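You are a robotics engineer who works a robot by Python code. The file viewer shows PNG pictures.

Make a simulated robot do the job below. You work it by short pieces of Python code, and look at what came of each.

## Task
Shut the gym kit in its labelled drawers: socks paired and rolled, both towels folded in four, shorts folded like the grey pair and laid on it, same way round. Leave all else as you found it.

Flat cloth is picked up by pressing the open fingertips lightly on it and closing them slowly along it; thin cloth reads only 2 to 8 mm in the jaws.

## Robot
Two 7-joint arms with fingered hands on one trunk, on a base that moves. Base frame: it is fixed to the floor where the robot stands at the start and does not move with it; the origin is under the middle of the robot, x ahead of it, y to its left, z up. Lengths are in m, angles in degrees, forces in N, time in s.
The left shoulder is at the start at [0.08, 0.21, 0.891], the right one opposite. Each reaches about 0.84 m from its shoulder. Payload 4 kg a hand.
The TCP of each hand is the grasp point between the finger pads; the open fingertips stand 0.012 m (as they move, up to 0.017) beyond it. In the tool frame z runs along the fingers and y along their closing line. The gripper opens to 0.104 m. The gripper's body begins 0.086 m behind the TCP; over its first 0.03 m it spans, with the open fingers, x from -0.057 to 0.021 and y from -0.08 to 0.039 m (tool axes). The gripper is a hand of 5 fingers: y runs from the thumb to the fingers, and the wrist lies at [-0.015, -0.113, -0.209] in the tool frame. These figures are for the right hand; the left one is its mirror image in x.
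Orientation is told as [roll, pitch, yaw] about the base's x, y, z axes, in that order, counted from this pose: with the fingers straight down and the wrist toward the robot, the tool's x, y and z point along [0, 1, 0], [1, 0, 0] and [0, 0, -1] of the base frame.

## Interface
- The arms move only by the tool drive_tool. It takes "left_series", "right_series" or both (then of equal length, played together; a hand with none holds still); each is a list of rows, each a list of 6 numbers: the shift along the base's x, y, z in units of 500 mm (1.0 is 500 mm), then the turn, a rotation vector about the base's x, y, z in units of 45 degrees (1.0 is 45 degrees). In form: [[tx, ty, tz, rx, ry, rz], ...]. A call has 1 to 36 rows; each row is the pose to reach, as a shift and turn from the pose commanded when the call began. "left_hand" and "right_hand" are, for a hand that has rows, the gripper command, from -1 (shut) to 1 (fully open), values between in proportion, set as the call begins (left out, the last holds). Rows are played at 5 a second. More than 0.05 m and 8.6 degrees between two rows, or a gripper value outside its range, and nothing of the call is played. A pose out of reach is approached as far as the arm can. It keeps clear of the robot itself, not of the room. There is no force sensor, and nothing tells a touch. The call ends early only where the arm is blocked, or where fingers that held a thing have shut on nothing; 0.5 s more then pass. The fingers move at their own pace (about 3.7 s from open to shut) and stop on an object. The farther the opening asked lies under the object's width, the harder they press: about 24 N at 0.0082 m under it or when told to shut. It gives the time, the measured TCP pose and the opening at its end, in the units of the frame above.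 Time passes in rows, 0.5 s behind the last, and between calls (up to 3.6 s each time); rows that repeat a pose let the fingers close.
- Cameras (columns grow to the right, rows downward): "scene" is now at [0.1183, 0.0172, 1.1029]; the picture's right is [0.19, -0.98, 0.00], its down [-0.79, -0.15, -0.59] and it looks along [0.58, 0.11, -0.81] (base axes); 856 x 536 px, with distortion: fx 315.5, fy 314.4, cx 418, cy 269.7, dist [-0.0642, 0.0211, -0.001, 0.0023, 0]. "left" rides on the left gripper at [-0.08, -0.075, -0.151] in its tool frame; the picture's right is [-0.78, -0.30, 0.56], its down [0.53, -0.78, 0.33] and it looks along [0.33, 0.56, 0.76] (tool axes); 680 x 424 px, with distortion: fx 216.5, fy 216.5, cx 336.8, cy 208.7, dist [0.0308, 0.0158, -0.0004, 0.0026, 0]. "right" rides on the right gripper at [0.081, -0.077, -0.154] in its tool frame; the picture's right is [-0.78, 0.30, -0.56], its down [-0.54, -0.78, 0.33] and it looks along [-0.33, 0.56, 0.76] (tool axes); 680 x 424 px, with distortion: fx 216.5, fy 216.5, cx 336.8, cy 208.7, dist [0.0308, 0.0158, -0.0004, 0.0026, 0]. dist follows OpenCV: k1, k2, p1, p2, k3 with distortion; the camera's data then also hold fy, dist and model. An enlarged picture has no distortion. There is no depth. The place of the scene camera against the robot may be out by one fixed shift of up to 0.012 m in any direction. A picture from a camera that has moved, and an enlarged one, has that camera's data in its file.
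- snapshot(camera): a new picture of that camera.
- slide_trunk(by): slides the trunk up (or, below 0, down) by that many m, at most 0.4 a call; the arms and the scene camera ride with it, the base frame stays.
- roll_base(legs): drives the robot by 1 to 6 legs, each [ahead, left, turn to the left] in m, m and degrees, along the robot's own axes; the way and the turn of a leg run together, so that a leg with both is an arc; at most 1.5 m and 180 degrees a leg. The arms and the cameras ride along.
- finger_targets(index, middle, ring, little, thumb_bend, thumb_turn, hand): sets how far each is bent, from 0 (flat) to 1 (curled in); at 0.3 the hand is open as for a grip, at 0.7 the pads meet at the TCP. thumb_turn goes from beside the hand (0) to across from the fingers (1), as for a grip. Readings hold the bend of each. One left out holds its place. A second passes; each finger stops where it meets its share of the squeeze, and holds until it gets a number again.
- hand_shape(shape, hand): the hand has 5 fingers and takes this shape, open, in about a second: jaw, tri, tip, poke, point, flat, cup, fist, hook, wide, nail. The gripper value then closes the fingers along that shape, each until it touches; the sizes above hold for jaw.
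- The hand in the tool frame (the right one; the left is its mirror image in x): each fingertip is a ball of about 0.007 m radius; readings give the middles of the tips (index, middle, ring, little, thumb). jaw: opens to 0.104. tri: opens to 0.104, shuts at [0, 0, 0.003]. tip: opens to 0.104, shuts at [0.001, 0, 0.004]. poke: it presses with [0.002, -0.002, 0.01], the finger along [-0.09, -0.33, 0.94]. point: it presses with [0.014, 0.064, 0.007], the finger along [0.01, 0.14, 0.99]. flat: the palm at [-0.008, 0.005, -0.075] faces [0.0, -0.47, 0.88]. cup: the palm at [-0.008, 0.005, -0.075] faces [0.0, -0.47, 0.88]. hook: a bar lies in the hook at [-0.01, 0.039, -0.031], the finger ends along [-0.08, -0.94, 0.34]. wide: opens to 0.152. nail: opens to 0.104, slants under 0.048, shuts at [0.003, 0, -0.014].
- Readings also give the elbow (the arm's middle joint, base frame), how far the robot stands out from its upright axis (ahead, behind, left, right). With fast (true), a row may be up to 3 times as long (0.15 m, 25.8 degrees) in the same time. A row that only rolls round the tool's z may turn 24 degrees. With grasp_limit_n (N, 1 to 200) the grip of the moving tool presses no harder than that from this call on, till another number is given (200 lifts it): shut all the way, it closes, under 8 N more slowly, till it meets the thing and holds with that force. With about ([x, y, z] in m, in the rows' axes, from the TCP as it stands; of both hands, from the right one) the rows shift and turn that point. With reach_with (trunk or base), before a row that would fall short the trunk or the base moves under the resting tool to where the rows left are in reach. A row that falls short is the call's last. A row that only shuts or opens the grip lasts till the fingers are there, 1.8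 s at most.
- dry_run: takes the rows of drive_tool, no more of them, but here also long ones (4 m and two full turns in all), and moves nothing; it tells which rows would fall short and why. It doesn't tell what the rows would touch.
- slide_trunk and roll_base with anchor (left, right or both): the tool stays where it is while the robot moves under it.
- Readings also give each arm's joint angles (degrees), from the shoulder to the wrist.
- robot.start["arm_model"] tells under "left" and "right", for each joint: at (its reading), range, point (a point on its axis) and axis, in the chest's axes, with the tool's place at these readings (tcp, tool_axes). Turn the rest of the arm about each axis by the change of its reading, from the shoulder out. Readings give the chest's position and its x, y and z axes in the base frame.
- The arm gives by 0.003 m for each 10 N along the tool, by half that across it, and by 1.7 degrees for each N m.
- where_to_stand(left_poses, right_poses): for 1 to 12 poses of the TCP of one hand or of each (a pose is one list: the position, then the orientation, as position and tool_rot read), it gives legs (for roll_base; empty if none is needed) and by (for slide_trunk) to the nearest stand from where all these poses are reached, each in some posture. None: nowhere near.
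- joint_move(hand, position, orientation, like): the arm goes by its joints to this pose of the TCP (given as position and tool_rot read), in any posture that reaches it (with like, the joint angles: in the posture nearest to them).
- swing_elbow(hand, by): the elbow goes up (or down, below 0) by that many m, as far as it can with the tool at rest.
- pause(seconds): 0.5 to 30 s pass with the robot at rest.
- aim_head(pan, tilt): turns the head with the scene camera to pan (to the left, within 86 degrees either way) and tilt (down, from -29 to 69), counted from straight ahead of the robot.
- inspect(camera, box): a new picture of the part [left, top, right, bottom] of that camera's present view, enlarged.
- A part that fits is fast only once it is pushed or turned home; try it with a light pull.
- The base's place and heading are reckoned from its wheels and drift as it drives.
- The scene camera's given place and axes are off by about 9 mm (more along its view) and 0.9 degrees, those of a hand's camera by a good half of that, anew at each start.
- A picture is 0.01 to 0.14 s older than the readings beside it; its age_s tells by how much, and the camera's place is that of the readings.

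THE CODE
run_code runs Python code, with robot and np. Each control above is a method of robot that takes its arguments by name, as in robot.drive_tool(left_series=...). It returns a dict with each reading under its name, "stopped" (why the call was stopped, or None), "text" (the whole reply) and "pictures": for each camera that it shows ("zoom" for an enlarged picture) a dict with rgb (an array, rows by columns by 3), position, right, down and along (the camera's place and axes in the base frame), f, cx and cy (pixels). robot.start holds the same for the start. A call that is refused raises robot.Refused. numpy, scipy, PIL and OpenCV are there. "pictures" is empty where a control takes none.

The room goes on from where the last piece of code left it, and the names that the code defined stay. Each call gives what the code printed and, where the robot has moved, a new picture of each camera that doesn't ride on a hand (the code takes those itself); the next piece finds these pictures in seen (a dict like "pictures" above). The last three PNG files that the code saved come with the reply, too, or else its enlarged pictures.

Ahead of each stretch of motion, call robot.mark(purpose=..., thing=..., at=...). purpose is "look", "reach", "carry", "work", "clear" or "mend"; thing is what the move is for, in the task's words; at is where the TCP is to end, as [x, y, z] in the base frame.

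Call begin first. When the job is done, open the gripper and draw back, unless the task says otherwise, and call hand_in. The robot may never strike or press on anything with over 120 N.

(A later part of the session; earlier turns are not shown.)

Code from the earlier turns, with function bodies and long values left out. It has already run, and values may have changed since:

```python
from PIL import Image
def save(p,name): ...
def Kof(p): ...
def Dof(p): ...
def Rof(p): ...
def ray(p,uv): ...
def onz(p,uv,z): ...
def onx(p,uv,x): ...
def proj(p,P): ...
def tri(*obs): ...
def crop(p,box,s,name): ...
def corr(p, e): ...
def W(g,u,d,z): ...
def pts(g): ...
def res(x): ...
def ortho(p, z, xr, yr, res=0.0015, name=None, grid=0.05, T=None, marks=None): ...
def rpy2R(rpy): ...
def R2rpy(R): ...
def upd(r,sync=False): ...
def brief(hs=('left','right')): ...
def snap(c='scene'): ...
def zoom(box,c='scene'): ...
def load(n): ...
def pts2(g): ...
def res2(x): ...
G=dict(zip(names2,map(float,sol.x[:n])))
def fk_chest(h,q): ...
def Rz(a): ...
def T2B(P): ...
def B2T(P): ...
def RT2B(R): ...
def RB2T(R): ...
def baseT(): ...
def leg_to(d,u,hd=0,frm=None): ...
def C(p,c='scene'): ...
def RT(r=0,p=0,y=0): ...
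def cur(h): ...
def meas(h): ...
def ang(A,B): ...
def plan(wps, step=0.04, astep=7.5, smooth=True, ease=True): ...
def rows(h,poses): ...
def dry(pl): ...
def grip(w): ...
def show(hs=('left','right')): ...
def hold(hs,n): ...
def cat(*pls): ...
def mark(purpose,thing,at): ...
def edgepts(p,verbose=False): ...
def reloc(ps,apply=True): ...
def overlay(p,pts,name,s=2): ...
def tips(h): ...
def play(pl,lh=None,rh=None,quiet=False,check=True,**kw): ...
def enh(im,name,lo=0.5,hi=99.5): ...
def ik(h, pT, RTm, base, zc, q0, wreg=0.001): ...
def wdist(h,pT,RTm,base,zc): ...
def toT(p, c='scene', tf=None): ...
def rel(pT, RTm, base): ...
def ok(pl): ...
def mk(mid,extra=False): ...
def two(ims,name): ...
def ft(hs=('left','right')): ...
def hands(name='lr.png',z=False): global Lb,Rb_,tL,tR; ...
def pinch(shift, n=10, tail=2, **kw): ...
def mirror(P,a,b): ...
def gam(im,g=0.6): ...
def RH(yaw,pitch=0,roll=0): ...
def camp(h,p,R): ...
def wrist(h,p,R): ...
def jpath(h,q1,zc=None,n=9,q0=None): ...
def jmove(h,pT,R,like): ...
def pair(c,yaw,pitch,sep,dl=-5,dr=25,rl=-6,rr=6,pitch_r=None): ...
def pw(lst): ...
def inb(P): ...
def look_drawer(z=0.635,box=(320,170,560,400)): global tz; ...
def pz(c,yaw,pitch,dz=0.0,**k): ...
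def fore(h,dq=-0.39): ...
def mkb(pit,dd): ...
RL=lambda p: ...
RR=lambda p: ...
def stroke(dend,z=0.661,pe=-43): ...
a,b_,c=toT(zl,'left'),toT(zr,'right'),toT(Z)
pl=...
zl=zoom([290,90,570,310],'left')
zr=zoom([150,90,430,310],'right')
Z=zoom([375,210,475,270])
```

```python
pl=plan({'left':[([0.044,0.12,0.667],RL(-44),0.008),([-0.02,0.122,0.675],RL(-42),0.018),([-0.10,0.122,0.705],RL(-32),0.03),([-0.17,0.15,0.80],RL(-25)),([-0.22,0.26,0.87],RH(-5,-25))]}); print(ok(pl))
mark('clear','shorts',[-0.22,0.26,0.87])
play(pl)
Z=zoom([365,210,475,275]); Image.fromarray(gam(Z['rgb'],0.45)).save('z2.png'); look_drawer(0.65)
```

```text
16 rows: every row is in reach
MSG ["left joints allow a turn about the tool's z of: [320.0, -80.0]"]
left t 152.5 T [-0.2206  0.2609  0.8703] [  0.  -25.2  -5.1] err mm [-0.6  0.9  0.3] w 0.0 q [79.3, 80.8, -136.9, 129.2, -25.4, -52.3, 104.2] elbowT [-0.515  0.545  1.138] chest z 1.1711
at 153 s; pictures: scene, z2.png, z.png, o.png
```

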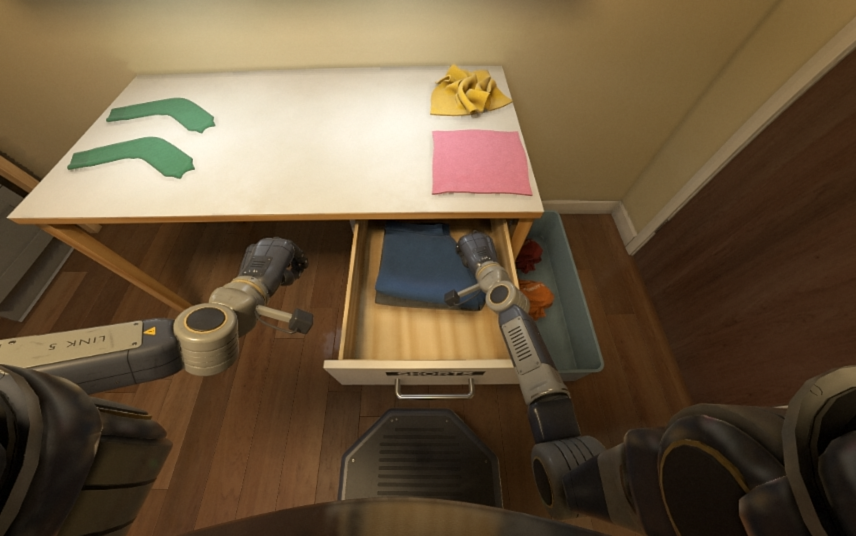

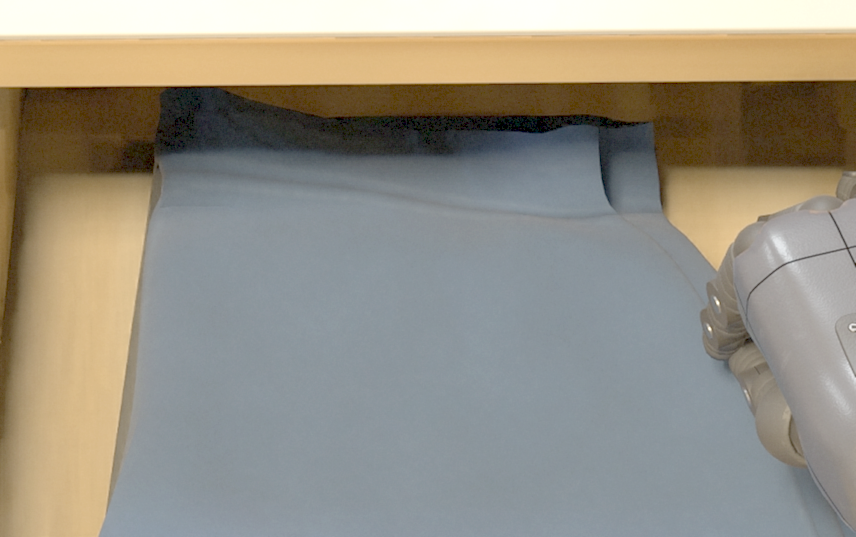

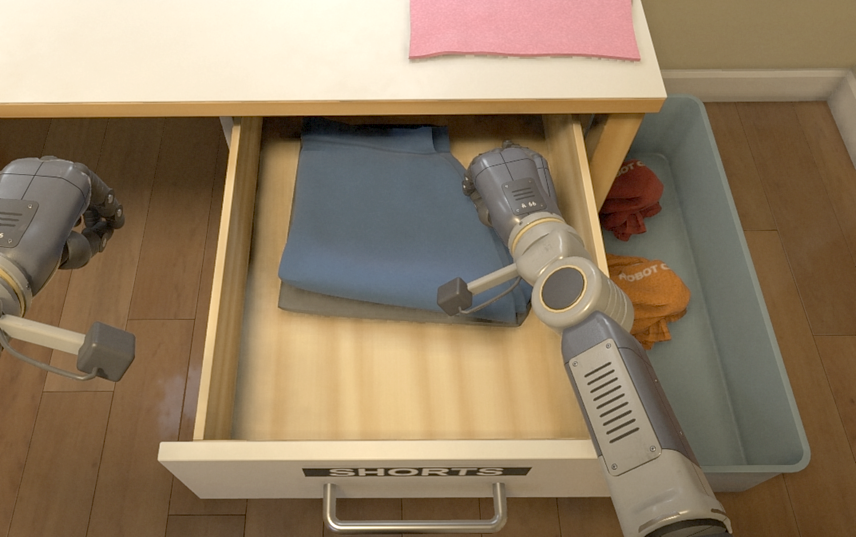

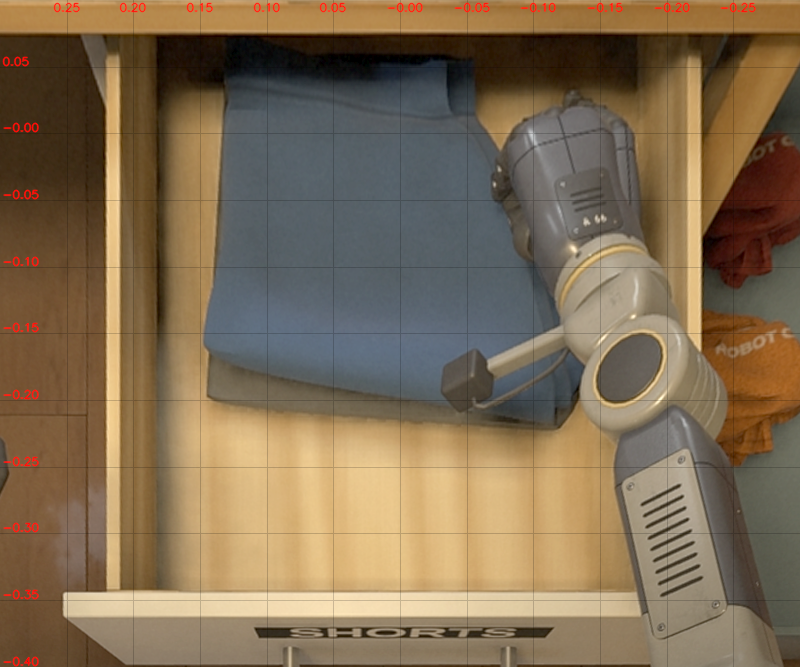

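```python
hands(); zl=zoom([420,60,680,260],'left'); zr=zoom([200,120,480,400],'right'); two([gam(zl['rgb'],0.5),gam(zr['rgb'],0.45)],'lrz.png')
```

```text
at 153 s; pictures: lr.png, lrz.png
```

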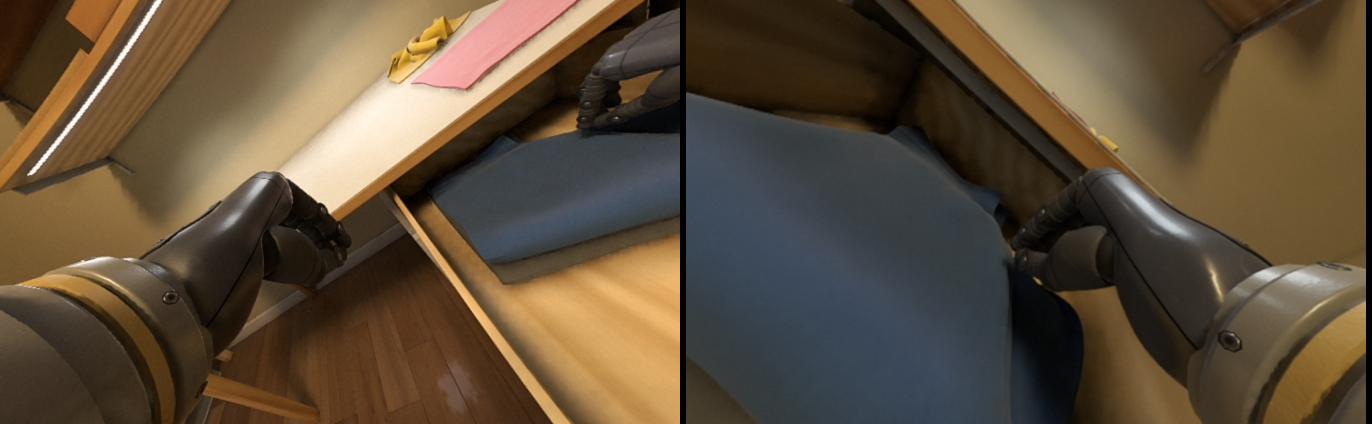

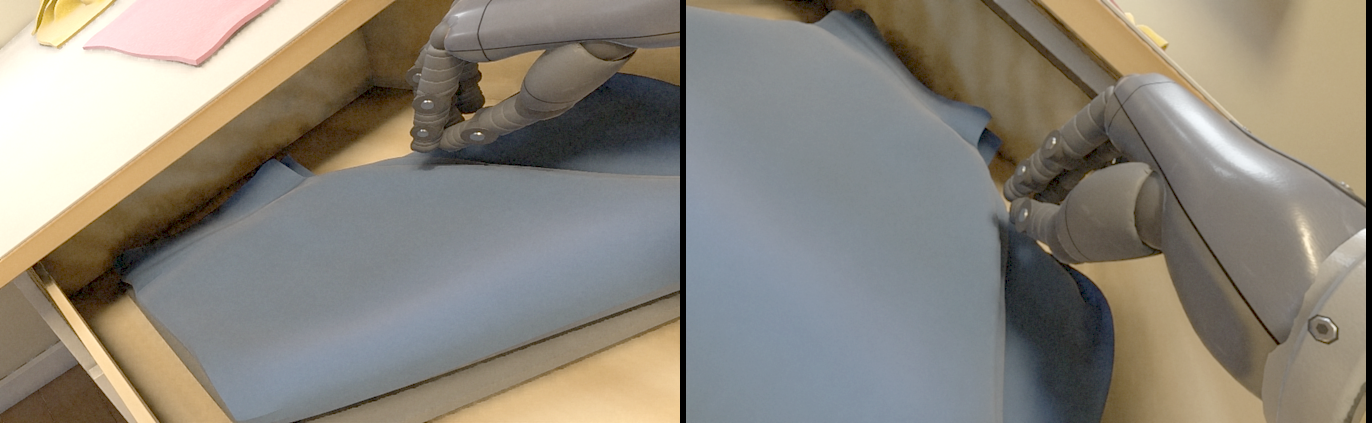

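```python
pl=plan({'right':[([-0.095,-0.085,0.76],RH(12,-25)),([-0.12,-0.16,0.86],RH(8,-15)),([-0.16,-0.27,0.90],RH(5,-15))]}); print(ok(pl))
mark('clear','shorts',[-0.16,-0.27,0.90])
play(pl,rh=0.05)
Z=zoom([360,210,520,330]); Image.fromarray(gam(Z['rgb'],0.55)).save('z2.png'); 
ortho(toT(Z),0.65,(-0.28,0.1),(-0.2,0.2),res=0.0005,name='o.png'); Image.fromarray(gam(np.array(Image.open('o.png')),0.6)).save('o.png'); hands()
```

```text
10 rows: every row is in reach
MSG ["right joints allow a turn about the tool's z of: [240.0, -200.0]"]
right t 155.1 T [-0.1603 -0.2688  0.9017] [ -0.2 -15.1   5.5] err mm [-0.3  1.2  1.7] w 0.0497 q [13.8, 13.3, 15.9, 115.2, 24.7, -83.5, -29.4] elbowT [-0.512 -0.177  0.874] chest z 1.1707
at 155 s; pictures: scene, z2.png, o.png, lr.png
```

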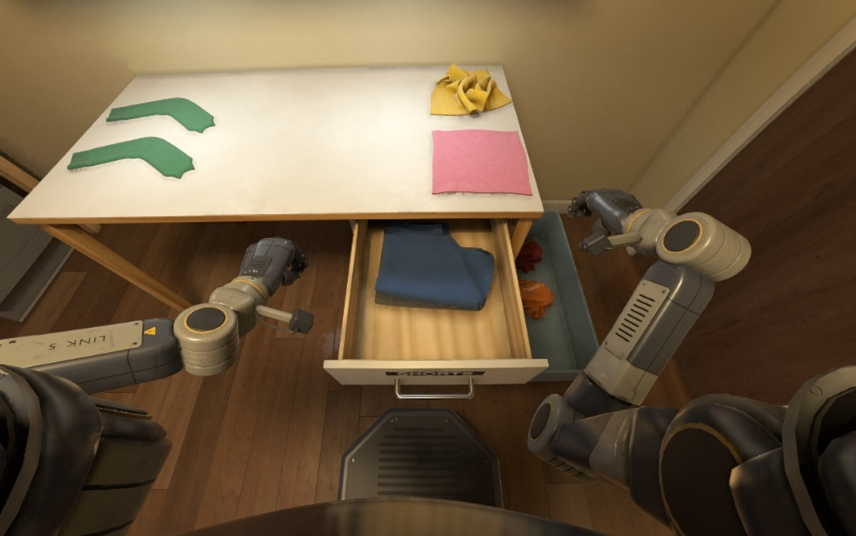

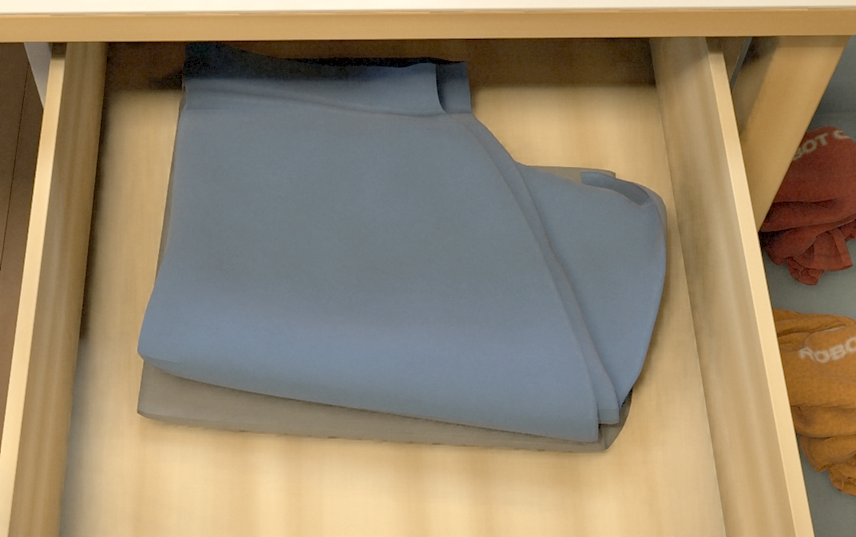

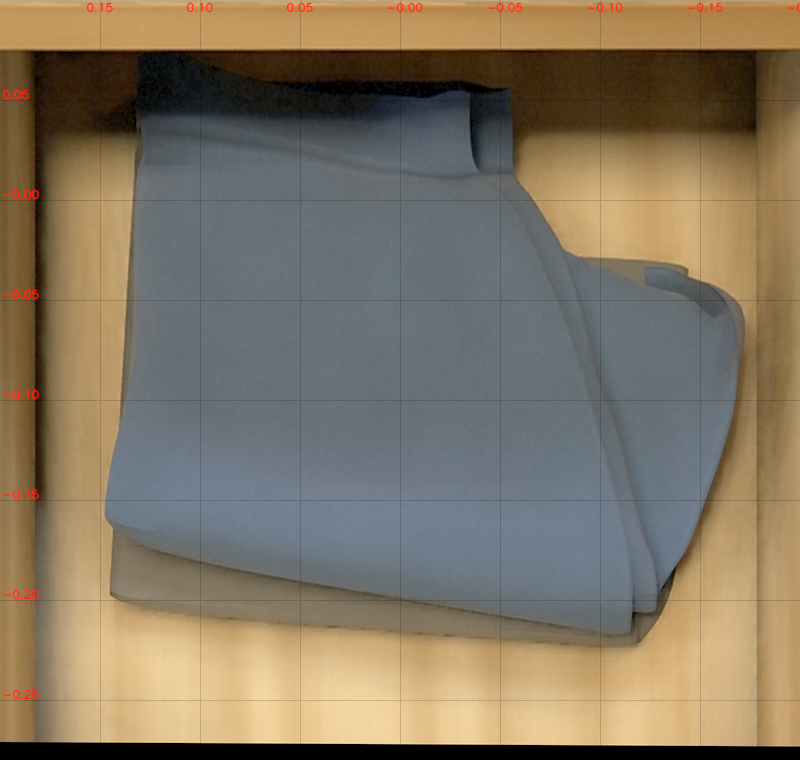

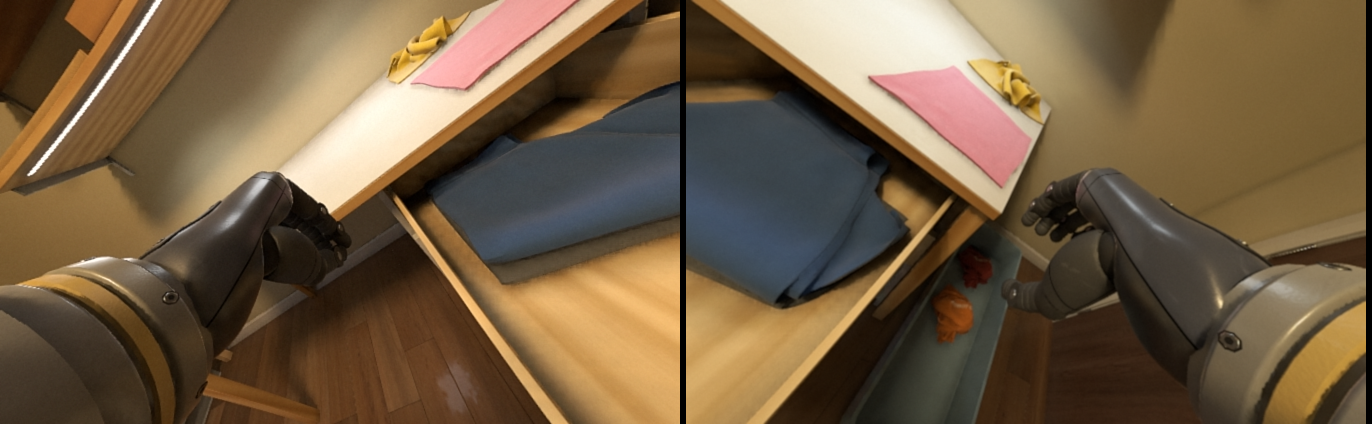

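```python
zr=zoom([20,120,260,330],'right'); zl=zoom([420,110,680,300],'left'); two([gam(zl['rgb'],0.5),gam(zr['rgb'],0.45)],'lrz.png')
```

```text
at 155 s; pictures: lrz.png
```

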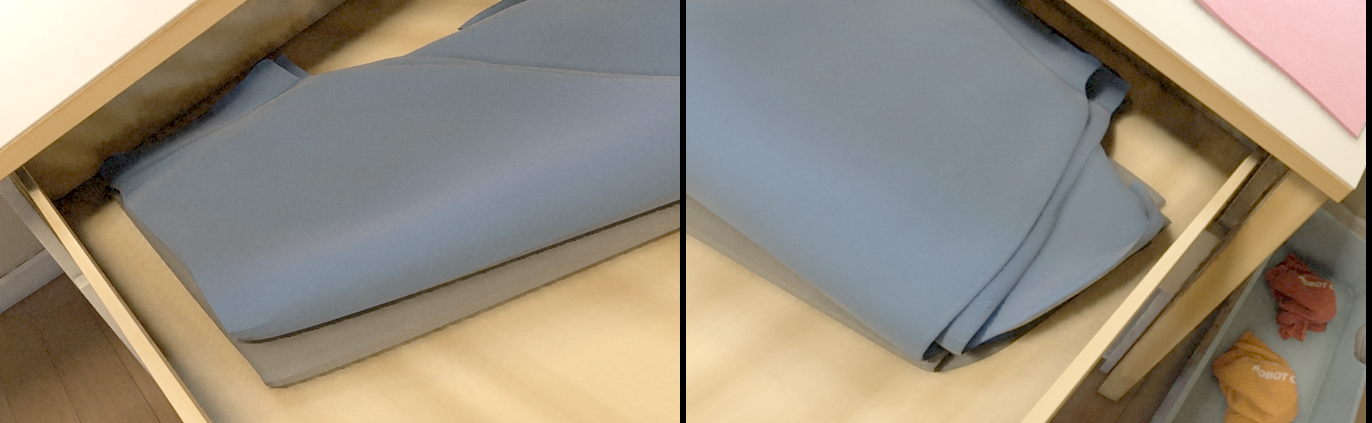

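```python
a,b_,c=toT(zl,'left'),toT(zr,'right'),toT(Z)
print('spine right',tri((c,(598,440)),(b_,(237,358))))
print('band seam',tri((c,(447,110)),(b_,(401,92)),(a,(297,77))))
print('band corner',tri((c,(435,64)),(b_,(416,66)),(a,(266,59))))
print('spine left',tri((c,(140,352)),(a,(232,335))))
print('grey near left',tri((c,(138,410)),(a,(267,383))))
print('hem curl',tri((c,(585,178)),(b_,(445,183)),(a,(459,29))))
# side seam of top layer: intersect rays along the seam
seam=np.array([(470,135),(505,175),(535,235),(560,295),(583,355),(597,410)])
zs=np.array([(402,105),(395,140),(365,195),(335,235),(290,283),(255,320),(238,350)])
for uv in seam:
    best=None
    for z in np.arange(0.63,0.72,0.001):
        P=onz(c,uv,z); q=proj(b_,P)[0]
        dmin=min(np.linalg.norm(q-(zs[i]+np.clip((q-zs[i])@(zs[i+1]-zs[i])/np.sum((zs[i+1]-zs[i])**2),0,1)*(zs[i+1]-zs[i]))) for i in range(len(zs)-1))
        if best is None or dmin<best[0]: best=(dmin,P.round(3))
    print(best)
```

```text
spine right (array([-0.209 , -0.1172,  0.6366]), [0.0011, 0.0011])
band seam (array([ 0.0142, -0.0394,  0.6534]), [0.0015, 0.0003, 0.0012])
band corner (array([ 0.0361, -0.0329,  0.6715]), [0.0002, 0.0011, 0.001])
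spine left (array([-0.1575,  0.1463,  0.6465]), [0.0005, 0.0005])
grey near left (array([-0.185 ,  0.1483,  0.6265]), [0.0, 0.0])
hem curl (array([-0.0337, -0.1237,  0.6448]), [0.0025, 0.0012, 0.0021])
(np.float64(0.009420741531522727), array([-0.005, -0.055,  0.651]))
(np.float64(0.048493138465999744), array([-0.04 , -0.074,  0.656]))
(np.float64(0.24219933313367534), array([-0.082, -0.09 ,  0.653]))
(np.float64(0.07728862070292734), array([-0.125, -0.101,  0.654]))
(np.float64(0.3973239159726386), array([-0.169, -0.109,  0.662]))
(np.float64(0.016405413921777034), array([-0.201, -0.115,  0.657]))
at 155 s; pictures: none, as the robot has not moved
```

```python
W1=[([-0.36,0.19,0.86],RH(-22,-25)),([-0.435,0.14,0.80],RH(-28,-25)),([-0.43,0.12,0.715],RH(-28,-27),0.03)]
W2=[([-0.39,0.12,0.705],RH(-26,-30),0.015),([-0.20,0.11,0.703],RH(-14,-42),0.028),([-0.06,0.105,0.703],RH(-8,-45),0.028),([-0.022,0.105,0.703],RH(-8,-45),0.012)]
print(ok(plan({'left':W1+W2})))
```

```text
29 rows: left hand would fall short: row 3, 4, 5, 6, 7, 8, 9, 10, 11, 12, 13, 14, 15, 16, 17, 18, 19, 20, 21, 22 (row 3: joint 1, 3 at its end (1 is at the shoulder); short by 0.029 m and 3.0 degrees; another posture of the arm reaches the
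at 155 s; pictures: scene
```

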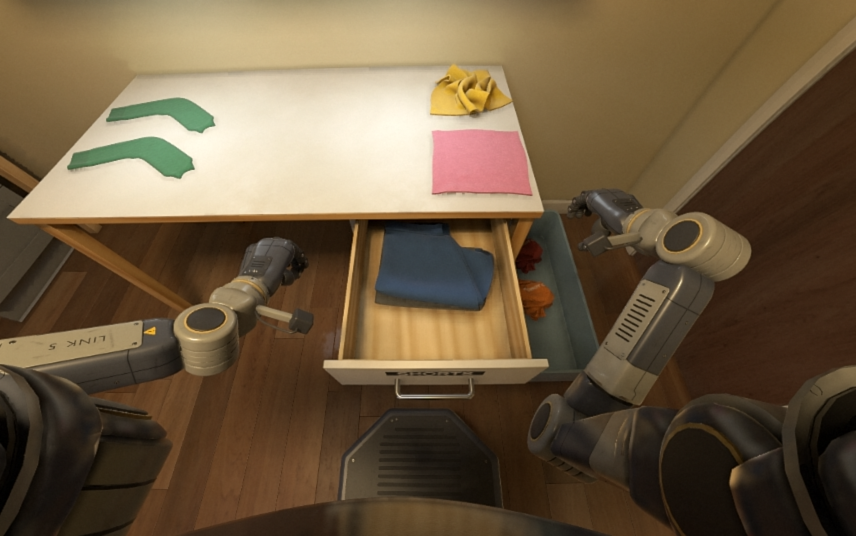

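```python
Wa=[([-0.28,0.31,0.76],RH(-25,-25)),([-0.40,0.29,0.715],RH(-40,-27)),([-0.44,0.19,0.71],RH(-35,-27),0.03),([-0.425,0.13,0.707],RH(-30,-28),0.03)]
print('L',ok(plan({'left':Wa+W2})))
mir=lambda W:[([w[0][0],-w[0][1],w[0][2]],np.diag([1,-1,1])@w[1]@np.diag([-1,1,1]))+tuple(w[2:]) for w in W]
Wr1=[([-0.33,-0.20,0.85],RH(15,-25)),([-0.435,-0.12,0.80],RH(22,-35)),([-0.43,-0.115,0.715],RH(22,-35),0.03)]
print('R',ok(plan({'right':Wr1+mir(W2)})))
print('R2',ok(plan({'right':[([-0.27,-0.31,0.79],RH(20,-25))]+mir(Wa[1:]+W2)})))
```

```text
L 31 rows: left hand would fall short: row 5, 6, 7, 8, 9, 10, 11, 12, 13, 14, 15, 16, 17, 18, 19, 20, 21, 22, 23 (row 5: joint 1, 3, 7 at its end (1 is at the shoulder); short by 0.038 m and 4.0 degrees; another posture of the arm reaches th
R 31 rows: right hand would fall short: row 28, 29, 30, 31 (row 28: joint 1 at its end (1 is at the shoulder); short by 0.012 m and 0.0 degrees; another posture of the arm reaches the last pose; with reach_with the robot looks for a place fr
R2 32 rows: right hand would fall short: row 29, 30, 31, 32 (row 29: joint 1 at its end (1 is at the shoulder); short by 0.011 m and 0.0 degrees; another posture of the arm reaches the last pose; with reach_with the robot looks for a place fr
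at 155 s; pictures: scene
```

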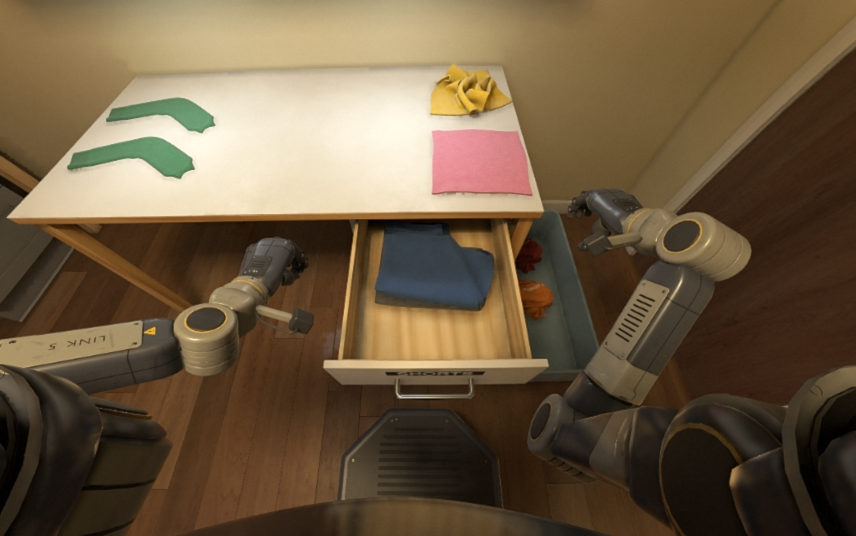

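```python
cands={}
for u,yw,ye,pe in [(-0.14,5,0,-45),(-0.12,10,10,-45),(-0.15,10,5,-42),(-0.10,20,20,-45),(-0.15,20,10,-50),(-0.12,0,0,-45)]:
    A=[([-0.33,-0.21,0.85],RH(yw*0.7,-25)),([-0.435,u-0.005,0.80],RH(yw,-35)),([-0.43,u,0.715],RH(yw,-35),0.03)]
    B=[([-0.39,u,0.705],RH(yw,-36),0.015),([-0.20,u,0.703],RH((yw+ye)/2,-42),0.028),([-0.06,u,0.703],RH(ye,pe),0.028),([-0.022,u,0.703],RH(ye,pe),0.012)]
    cands[(u,yw,ye,pe)]=A+B
    print((u,yw,ye,pe),ok(plan({'right':A+B}))[:170])
```

```text
(-0.14, 5, 0, -45) 30 rows: right hand would fall short: row 27, 28, 29, 30 (row 27: joint 1 at its end (1 is at the shoulder); short by 0.007 m and 0.0 degrees; another posture of the arm 
(-0.12, 10, 10, -45) 31 rows: right hand would fall short: row 28, 29, 30, 31 (row 28: joint 1 at its end (1 is at the shoulder); short by 0.018 m and 0.0 degrees; another posture of the arm 
(-0.15, 10, 5, -42) 30 rows: right hand would fall short: row 27, 28, 29, 30 (row 27: joint 1 at its end (1 is at the shoulder); short by 0.016 m and 0.0 degrees; another posture of the arm 
(-0.1, 20, 20, -45) 31 rows: right hand would fall short: row 27, 28, 29, 30, 31 (row 27: joint 1 at its end (1 is at the shoulder); short by 0.019 m and 1.0 degrees; another posture of the 
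(-0.15, 20, 10, -50) 30 rows: right hand would fall short: row 26 (row 26: joint 1 at its end (1 is at the shoulder); short by 0.013 m and 1.0 degrees; another posture of the arm reaches the 
(-0.12, 0, 0, -45) 31 rows: right hand would fall short: row 28, 29, 30, 31 (row 28: joint 1 at its end (1 is at the shoulder); short by 0.005 m and 0.0 degrees; another posture of the arm
at 155 s; pictures: scene
```

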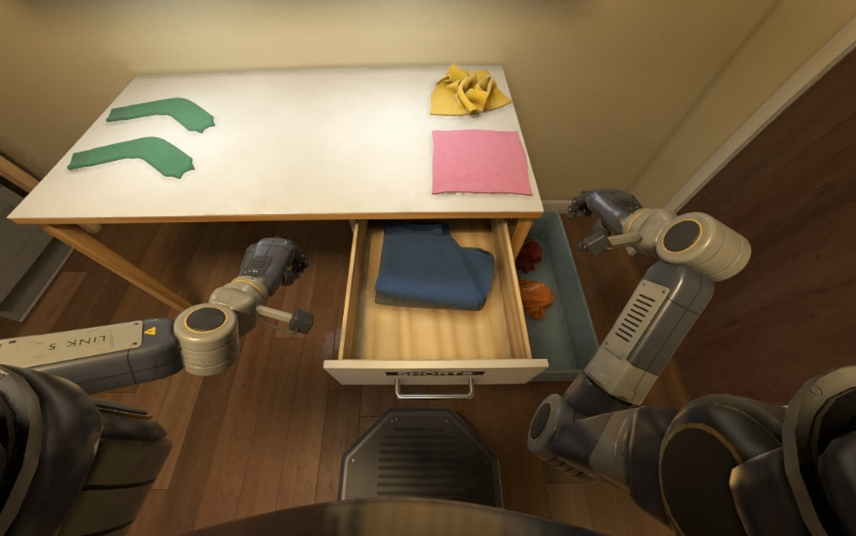

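```python
for u,yw,ye,pe in [(-0.04,28,22,-43),(-0.06,25,15,-45),(-0.02,35,25,-43),(-0.05,20,10,-50),(-0.08,25,0,-50),(-0.18,0,-5,-50)]:
    A=[([-0.33,-0.17,0.85],RH(yw*0.7,-25)),([-0.435,u-0.005,0.80],RH(yw,-32)),([-0.43,u,0.72],RH(yw,-32),0.03)]
    B=[([-0.39,u,0.712],RH(yw,-33),0.015),([-0.20,u,0.71],RH((yw+ye)/2,-38),0.028),([-0.06,u,0.708],RH(ye,pe),0.028),([-0.022,u,0.708],RH(ye,pe),0.012)]
    cands[(u,yw,ye,pe)]=A+B
    print((u,yw,ye,pe),ok(plan({'right':A+B}))[:170])
```

```text
(-0.04, 28, 22, -43) 32 rows: right hand would fall short: row 28, 29, 30, 31, 32 (row 28: joint 1 at its end (1 is at the shoulder); short by 0.011 m and 1.0 degrees; another posture of the 
(-0.06, 25, 15, -45) 31 rows: right hand would fall short: row 28, 29, 30, 31 (row 28: joint 1 at its end (1 is at the shoulder); short by 0.013 m and 0.0 degrees; another posture of the arm 
(-0.02, 35, 25, -43) 33 rows: right hand would fall short: row 29, 30, 31, 32, 33 (row 29: joint 1 at its end (1 is at the shoulder); short by 0.017 m and 1.0 degrees; another posture of the 
(-0.05, 20, 10, -50) 31 rows: right hand would fall short: row 28, 29, 30, 31 (row 28: joint 1 at its end (1 is at the shoulder); short by 0.006 m and 0.0 degrees; another posture of the arm 
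(-0.08, 25, 0, -50) 31 rows: right hand would fall short: row 29, 30, 31 (row 29: joint 1, 7 at its end (1 is at the shoulder); short by 0.012 m and 0.0 degrees; another posture of the arm r
(-0.18, 0, -5, -50) 30 rows: right hand would fall short: row 27, 28, 29, 30 (row 27: joint 1 at its end (1 is at the shoulder); short by 0.013 m and 1.0 degrees; another posture of the arm
at 155 s; pictures: scene
```

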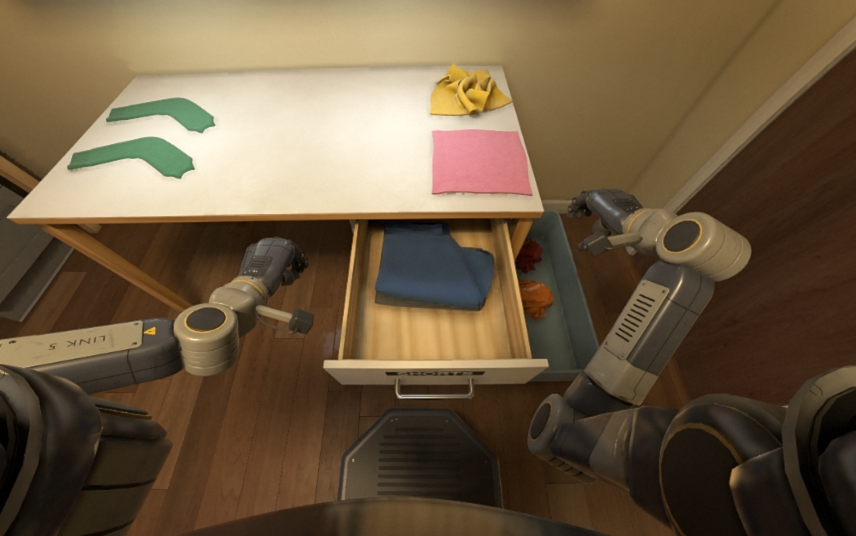

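```python
import itertools
good=[]
for u,yw,p0,pm,pe,ze in itertools.product((-0.125,-0.17),(-10,10,30),(-20,),(-15,-28),(-33,),(0.675,)):
    A=[([-0.33,-0.21,0.86],RH(yw*0.6,-20)),([-0.44,u-0.005,0.80],RH(yw,p0-8)),([-0.435,u,0.725],RH(yw,p0-4),0.03)]
    B=[([-0.40,u,0.715],RH(yw,p0),0.015),([-0.20,u,0.70],RH(yw*0.7,pm),0.028),([-0.10,u,0.685],RH(yw*0.5,(pm+pe)/2),0.028),([-0.055,u,ze],RH(yw*0.4,pe),0.028),([-0.025,u,ze],RH(yw*0.4,pe),0.012)]
    t=ok(plan({'right':A+B})); cands[(u,yw,p0,pm,pe,ze)]=A+B
    print((u,yw,p0,pm,pe,ze),t[:130])
```

```text
(-0.125, -10, -20, -15, -33, 0.675) 30 rows: right hand would fall short: row 7, 8, 9, 10, 11, 12, 13, 14 (row 7: joint 2 at its end (1 is at the shoulder); short by 
(-0.125, -10, -20, -28, -33, 0.675) 30 rows: right hand would fall short: row 7, 8, 9, 10, 11, 12, 13, 14 (row 7: joint 2 at its end (1 is at the shoulder); short by 
(-0.125, 10, -20, -15, -33, 0.675) 30 rows: right hand would fall short: row 27, 28, 29, 30 (row 27: joint 1 at its end (1 is at the shoulder); short by 0.021 m and 
(-0.125, 10, -20, -28, -33, 0.675) 30 rows: right hand would fall short: row 27, 28, 29, 30 (row 27: joint 1 at its end (1 is at the shoulder); short by 0.017 m and 
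(-0.125, 30, -20, -15, -33, 0.675) 30 rows: every row is in reach
(-0.125, 30, -20, -28, -33, 0.675) 30 rows: every row is in reach
(-0.17, -10, -20, -15, -33, 0.675) 29 rows: right hand would fall short: row 26, 27, 28, 29 (row 26: joint 1 at its end (1 is at the shoulder); short by 0.021 m and 
(-0.17, -10, -20, -28, -33, 0.675) 29 rows: right hand would fall short: row 26, 27, 28, 29 (row 26: joint 1 at its end (1 is at the shoulder); short by 0.017 m and 
(-0.17, 10, -20, -15, -33, 0.675) 29 rows: every row is in reach
(-0.17, 10, -20, -28, -33, 0.675) 29 rows: every row is in reach
(-0.17, 30, -20, -15, -33, 0.675) 29 rows: every row is in reach
(-0.17, 30, -20, -28, -33, 0.675) 29 rows: every row is in reach
at 155 s; pictures: scene
```

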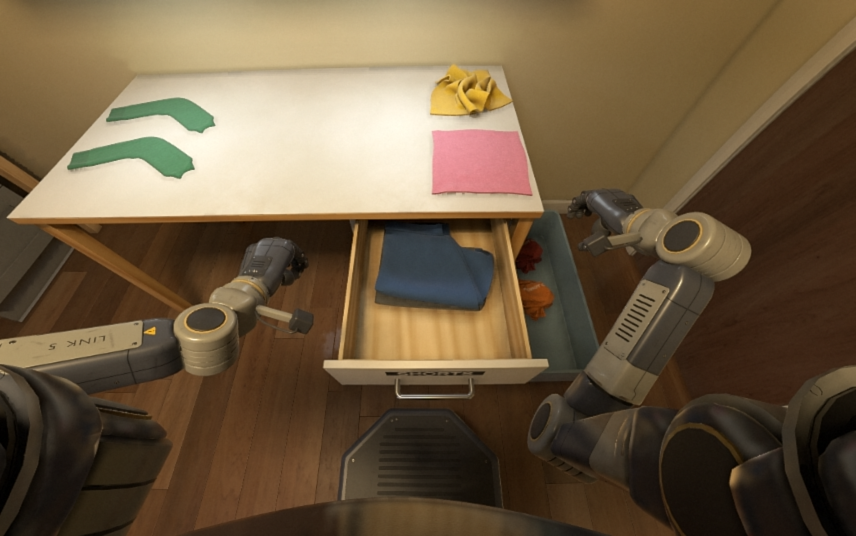

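```python
u=-0.125
A=[([-0.33,-0.21,0.86],RH(18,-20)),([-0.445,u-0.005,0.80],RH(30,-28)),([-0.44,u,0.725],RH(30,-26),0.03)]
B=[([-0.405,u,0.715],RH(30,-25),0.015),([-0.20,u,0.70],RH(22,-30),0.026),([-0.10,u,0.69],RH(17,-36),0.026),([-0.055,u,0.685],RH(14,-39),0.02)]
fin=[([-0.022,u,0.685],RH(14,-40),0.01)]
print(ok(plan({'right':A+B+fin})))
mark('work','SHORTS drawer',[-0.025,u,0.685])
play(plan({'right':A+B}),rh=0.018); ft(['right'])
print(ok(plan({'right':fin})))
Z=zoom([320,190,560,340]); save(Z,'z.png'); hands()
```

```text
33 rows: every row is in reach
MSG ["right joints allow a turn about the tool's z of: [10.0, -290.0]"]
right t 161.7 T [-0.0557 -0.1242  0.6866] [ -0.6 -38.7  14.5] err mm [-0.7  0.8  1.6] w 0.0185 q [5.6, 5.8, -2.1, 62.8, 109.6, -18.6, -115.4] elbowT [-0.552 -0.172  0.87 ] chest z 1.1706
right tips [[-0.043, -0.1152, 0.6941], [-0.0384, -0.1312, 0.6941], [-0.0354, -0.1471, 0.6971], [-0.0375, -0.1637, 0.708], [-0.0668, -0.1274, 0.6735]] bend [0.63, 0.63, 0.62, 0.63, 0.62, 1.0]
5 rows: every row is in reach
at 162 s; pictures: scene, z.png, lr.png
```

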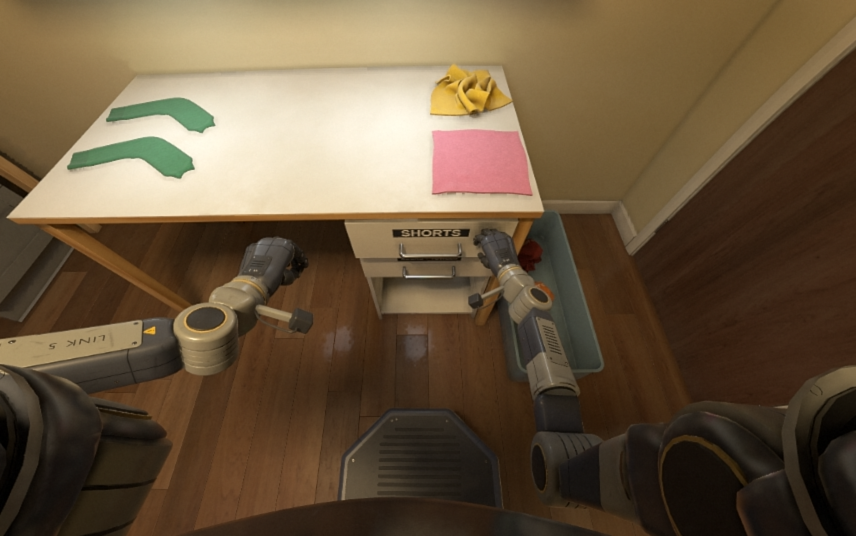

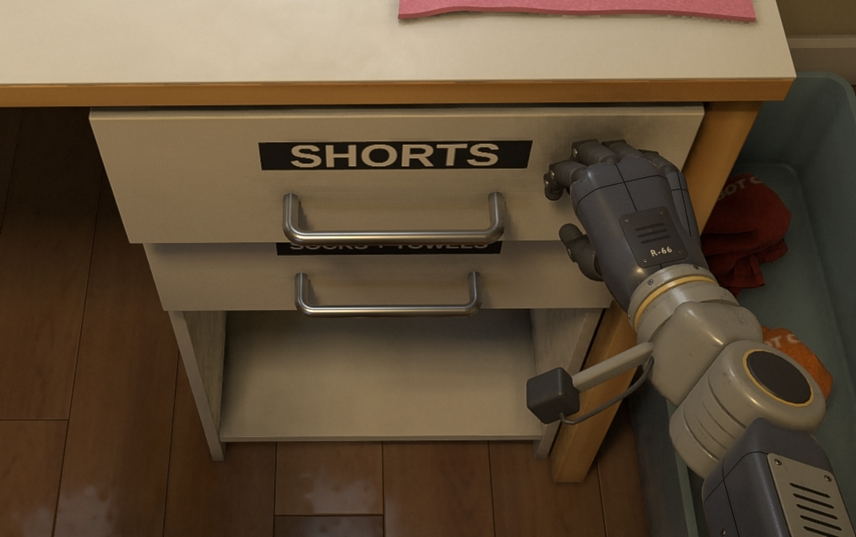

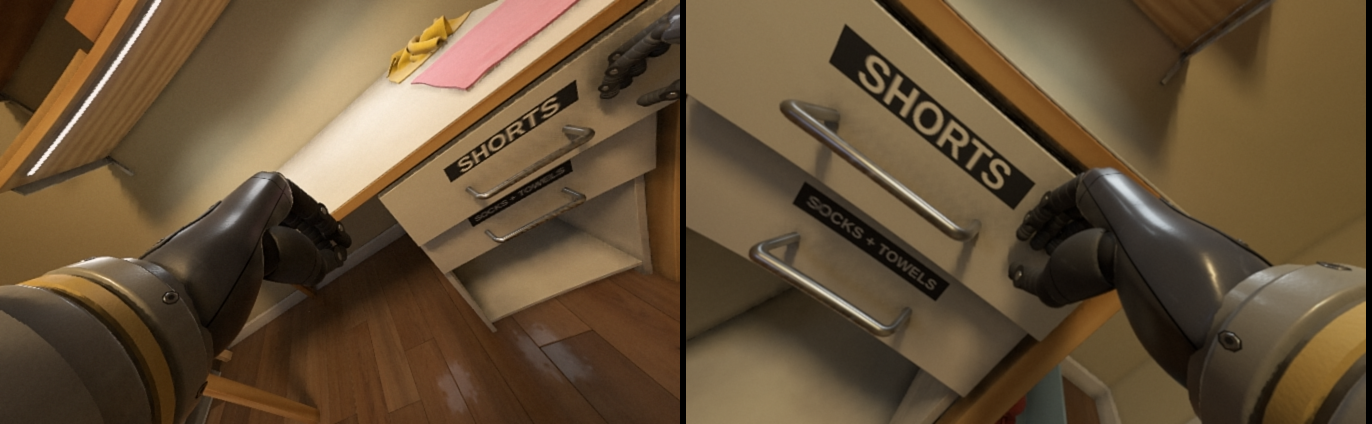

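```python
play(plan({'right':[([-0.0245,u,0.685],RH(14,-39),0.009)]})); ft(['right'])
Z=zoom([320,190,560,340]); save(Z,'z.png'); tz=toT(Z)
```

```text
MSG ["right joints allow a turn about the tool's z of: [10.0, -280.0]"]
right t 163.1 T [-0.0254 -0.1243  0.6863] [ -0.5 -38.6  14.6] err mm [-0.9  0.7  1.3] w 0.0191 q [4.5, 11.8, -1.3, 56.3, 111.5, -18.6, -117.2] elbowT [-0.521 -0.175  0.873] chest z 1.1706
right tips [[-0.0128, -0.1153, 0.6937], [-0.008, -0.1312, 0.6937], [-0.0057, -0.148, 0.6968], [-0.0071, -0.1638, 0.7076], [-0.0365, -0.1275, 0.6732]] bend [0.63, 0.63, 0.63, 0.63, 0.62, 1.0]
at 163 s; pictures: scene, z.png
```

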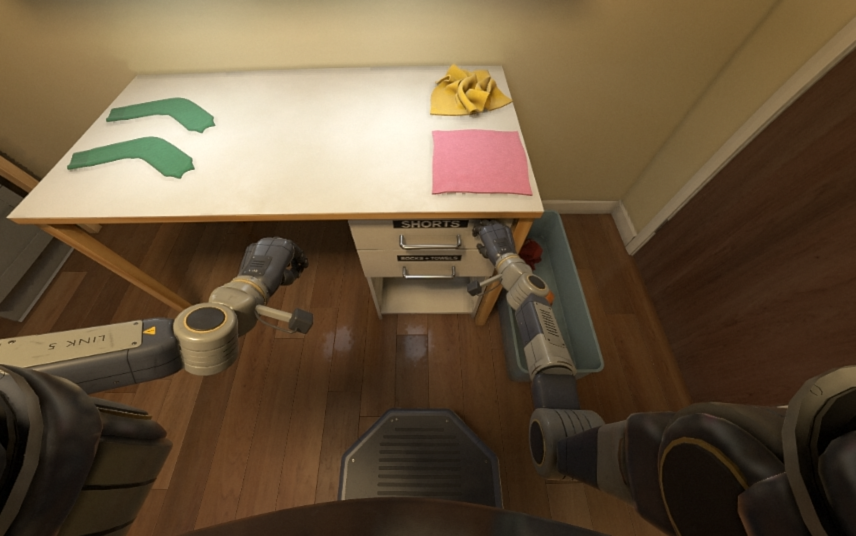

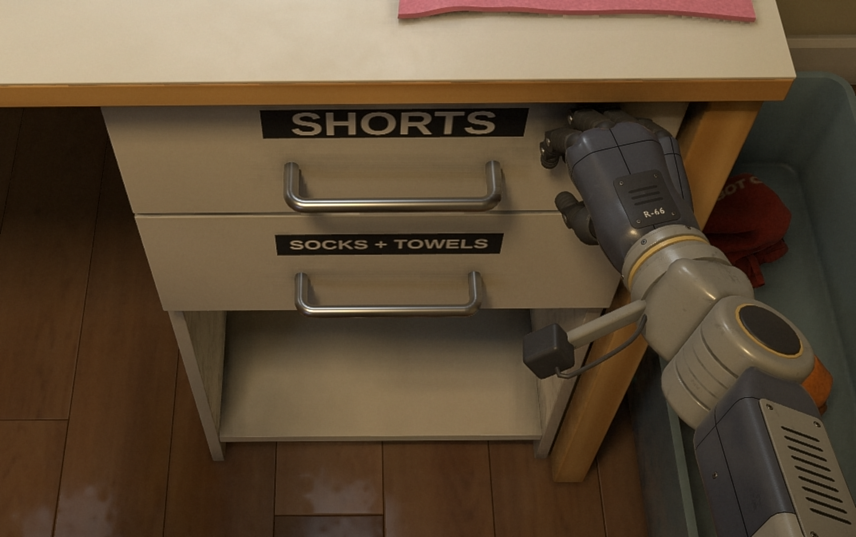

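```python
def fronts():
    Z=zoom([385,212,485,285]); Image.fromarray(gam(Z['rgb'],0.7)).save('z.png'); return toT(Z)
print([onz(tz,uv,G['l1zb']).round(4) for uv in [(263,138.5),(525,136.5)]],[onz(tz,uv,G['l2zb']).round(4) for uv in [(279,255),(500,254)]],[onz(tz,uv,G['l2zt']).round(4) for uv in [(275,235),(503,233.5)]])
Rb_=snap('right'); zr=zoom([0,60,200,200],'right'); Image.fromarray(gam(zr['rgb'],0.7)).save('r.png')
zl=zoom([370,130,520,280],'left'); Image.fromarray(gam(zl['rgb'],0.7)).save('l.png')
```

```text
[array([-0.0012,  0.1006,  0.7012]), array([-0.0011, -0.1   ,  0.7012])] [array([-0.0008,  0.0988,  0.5339]), array([-0.0013, -0.099 ,  0.5339])] [array([-0.001 ,  0.1002,  0.5667]), array([-0.001 , -0.0981,  0.5667])]
at 163 s; pictures: r.png, l.png
```

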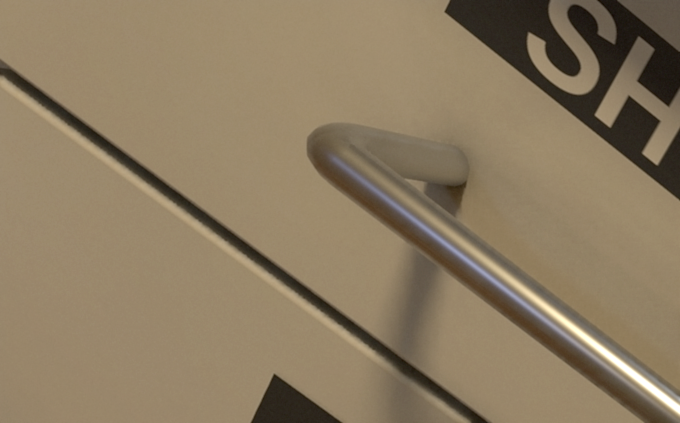

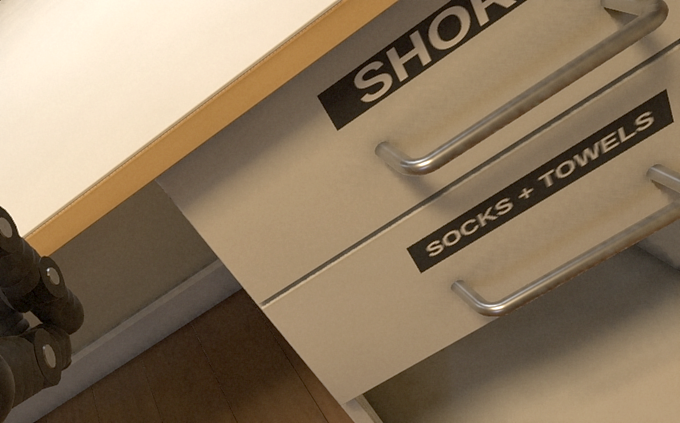

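```python
ts=toT(snap()); print('basket',[onz(ts,uv,z).round(2) for uv,z in [((510,378),0.0),((515,368),0.2),((503,300),0.2)]])
pl=plan({'right':[([-0.085,-0.135,0.72],RH(12,-36)),([-0.125,-0.17,0.84],RH(8,-25)),([-0.14,-0.26,0.93],RH(0,-15))],
         'left':[([-0.21,0.25,0.88],RH(-6,-22)),([-0.18,0.22,0.90],RH(-10,-18)),([-0.15,0.18,0.93],RH(-14,-15))]}); print(ok(pl))
mark('clear','SHORTS drawer',[-0.14,-0.26,0.93])
play(pl,lh=0.05,rh=0.05)
mark('reach','yellow towel',[0.2,-0.24,0.93])
r=upd(robot.roll_base(legs=[leg_to(-0.295,0.055,0)]),True); print(r['stopped'])
upd(robot.aim_head(pan=-8,tilt=52),True)
S=snap(); reloc(S); print(baseT()); show(); hands()
```

```text
basket [array([-0.25, -0.35,  0.  ]), array([-0.26, -0.32,  0.2 ]), array([ 0.02, -0.31,  0.2 ])]
10 rows: every row is in reach
MSG ["left joints allow a turn about the tool's z of: [0.0, -110.0]", "right joints allow a turn about the tool's z of: [220.0, -200.0]"]
right t 165.6 T [-0.1402 -0.2592  0.9315] [  0.2 -14.9   0. ] err mm [-0.2  0.8  1.5] w 0.0501 q [21.4, 18.9, 0.5, 115.9, 17.5, -85.4, -15.7] elbowT [-0.49 -0.2   0.88] chest z 1.1697
left t 165.6 T [-0.1506  0.1811  0.9301] [  0.1 -15.  -13.9] err mm [-0.6  1.1  0.1] w 0.0497 q [52.8, 100.0, -113.3, 121.1, 26.0, -46.9, 90.2] elbowT [-0.395  0.493  1.229] chest z 1.1697
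None
reloc shift mm [1.7 2.9] deg 0.39 {'F': (39, -0.0), 'R': (27, -0.0), 'L': (0, 0.0)} mad 0.12
[-0.298   0.0587 -0.2827]
left t 170.7 T [0.1931 0.2007 0.9303] [  0.1 -15.1 -13.6] err mm [0. 0. 0.] w 0.0497 q [54.9, 94.3, -109.8, 121.1, 27.1, -49.6, 83.2] elbowT [-0.06   0.522  1.2  ] chest z 1.1704
right t 170.7 T [ 0.205  -0.2391  0.932 ] [  0.1 -14.9   0.4] err mm [0. 0. 0.] w 0.0501 q [21.4, 18.8, 0.5, 116.0, 17.5, -85.2, -15.7] elbowT [-0.145 -0.181  0.88 ] chest z 1.1704
at 171 s; pictures: scene, lr.png
```

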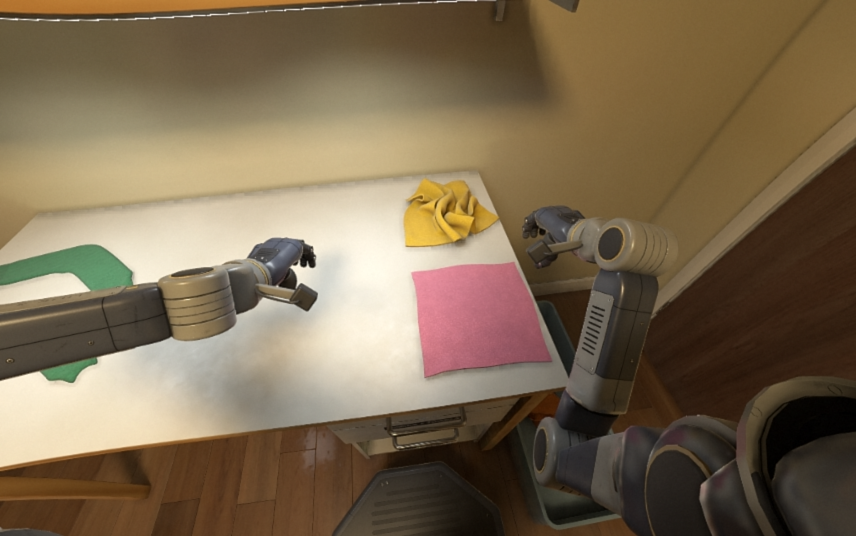

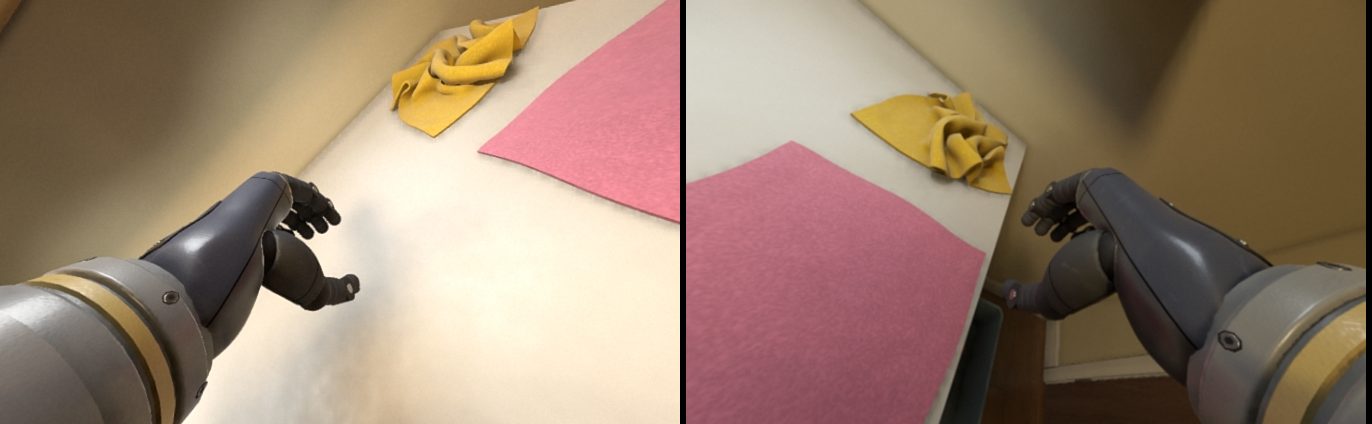

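```python
Zy=zoom([385,165,515,260]); zl=zoom([385,0,545,140],'left'); zr=zoom([160,80,330,200],'right')
Image.fromarray(Zy['rgb']).save('z.png'); two([zl['rgb'],zr['rgb']],'lrz.png'); ty=toT(Zy)
ortho(ty,0.803,(0.3,0.7),(-0.3,0.05),res=0.0005,name='o.png');
```

```text
at 171 s; pictures: z.png, lrz.png, o.png
```

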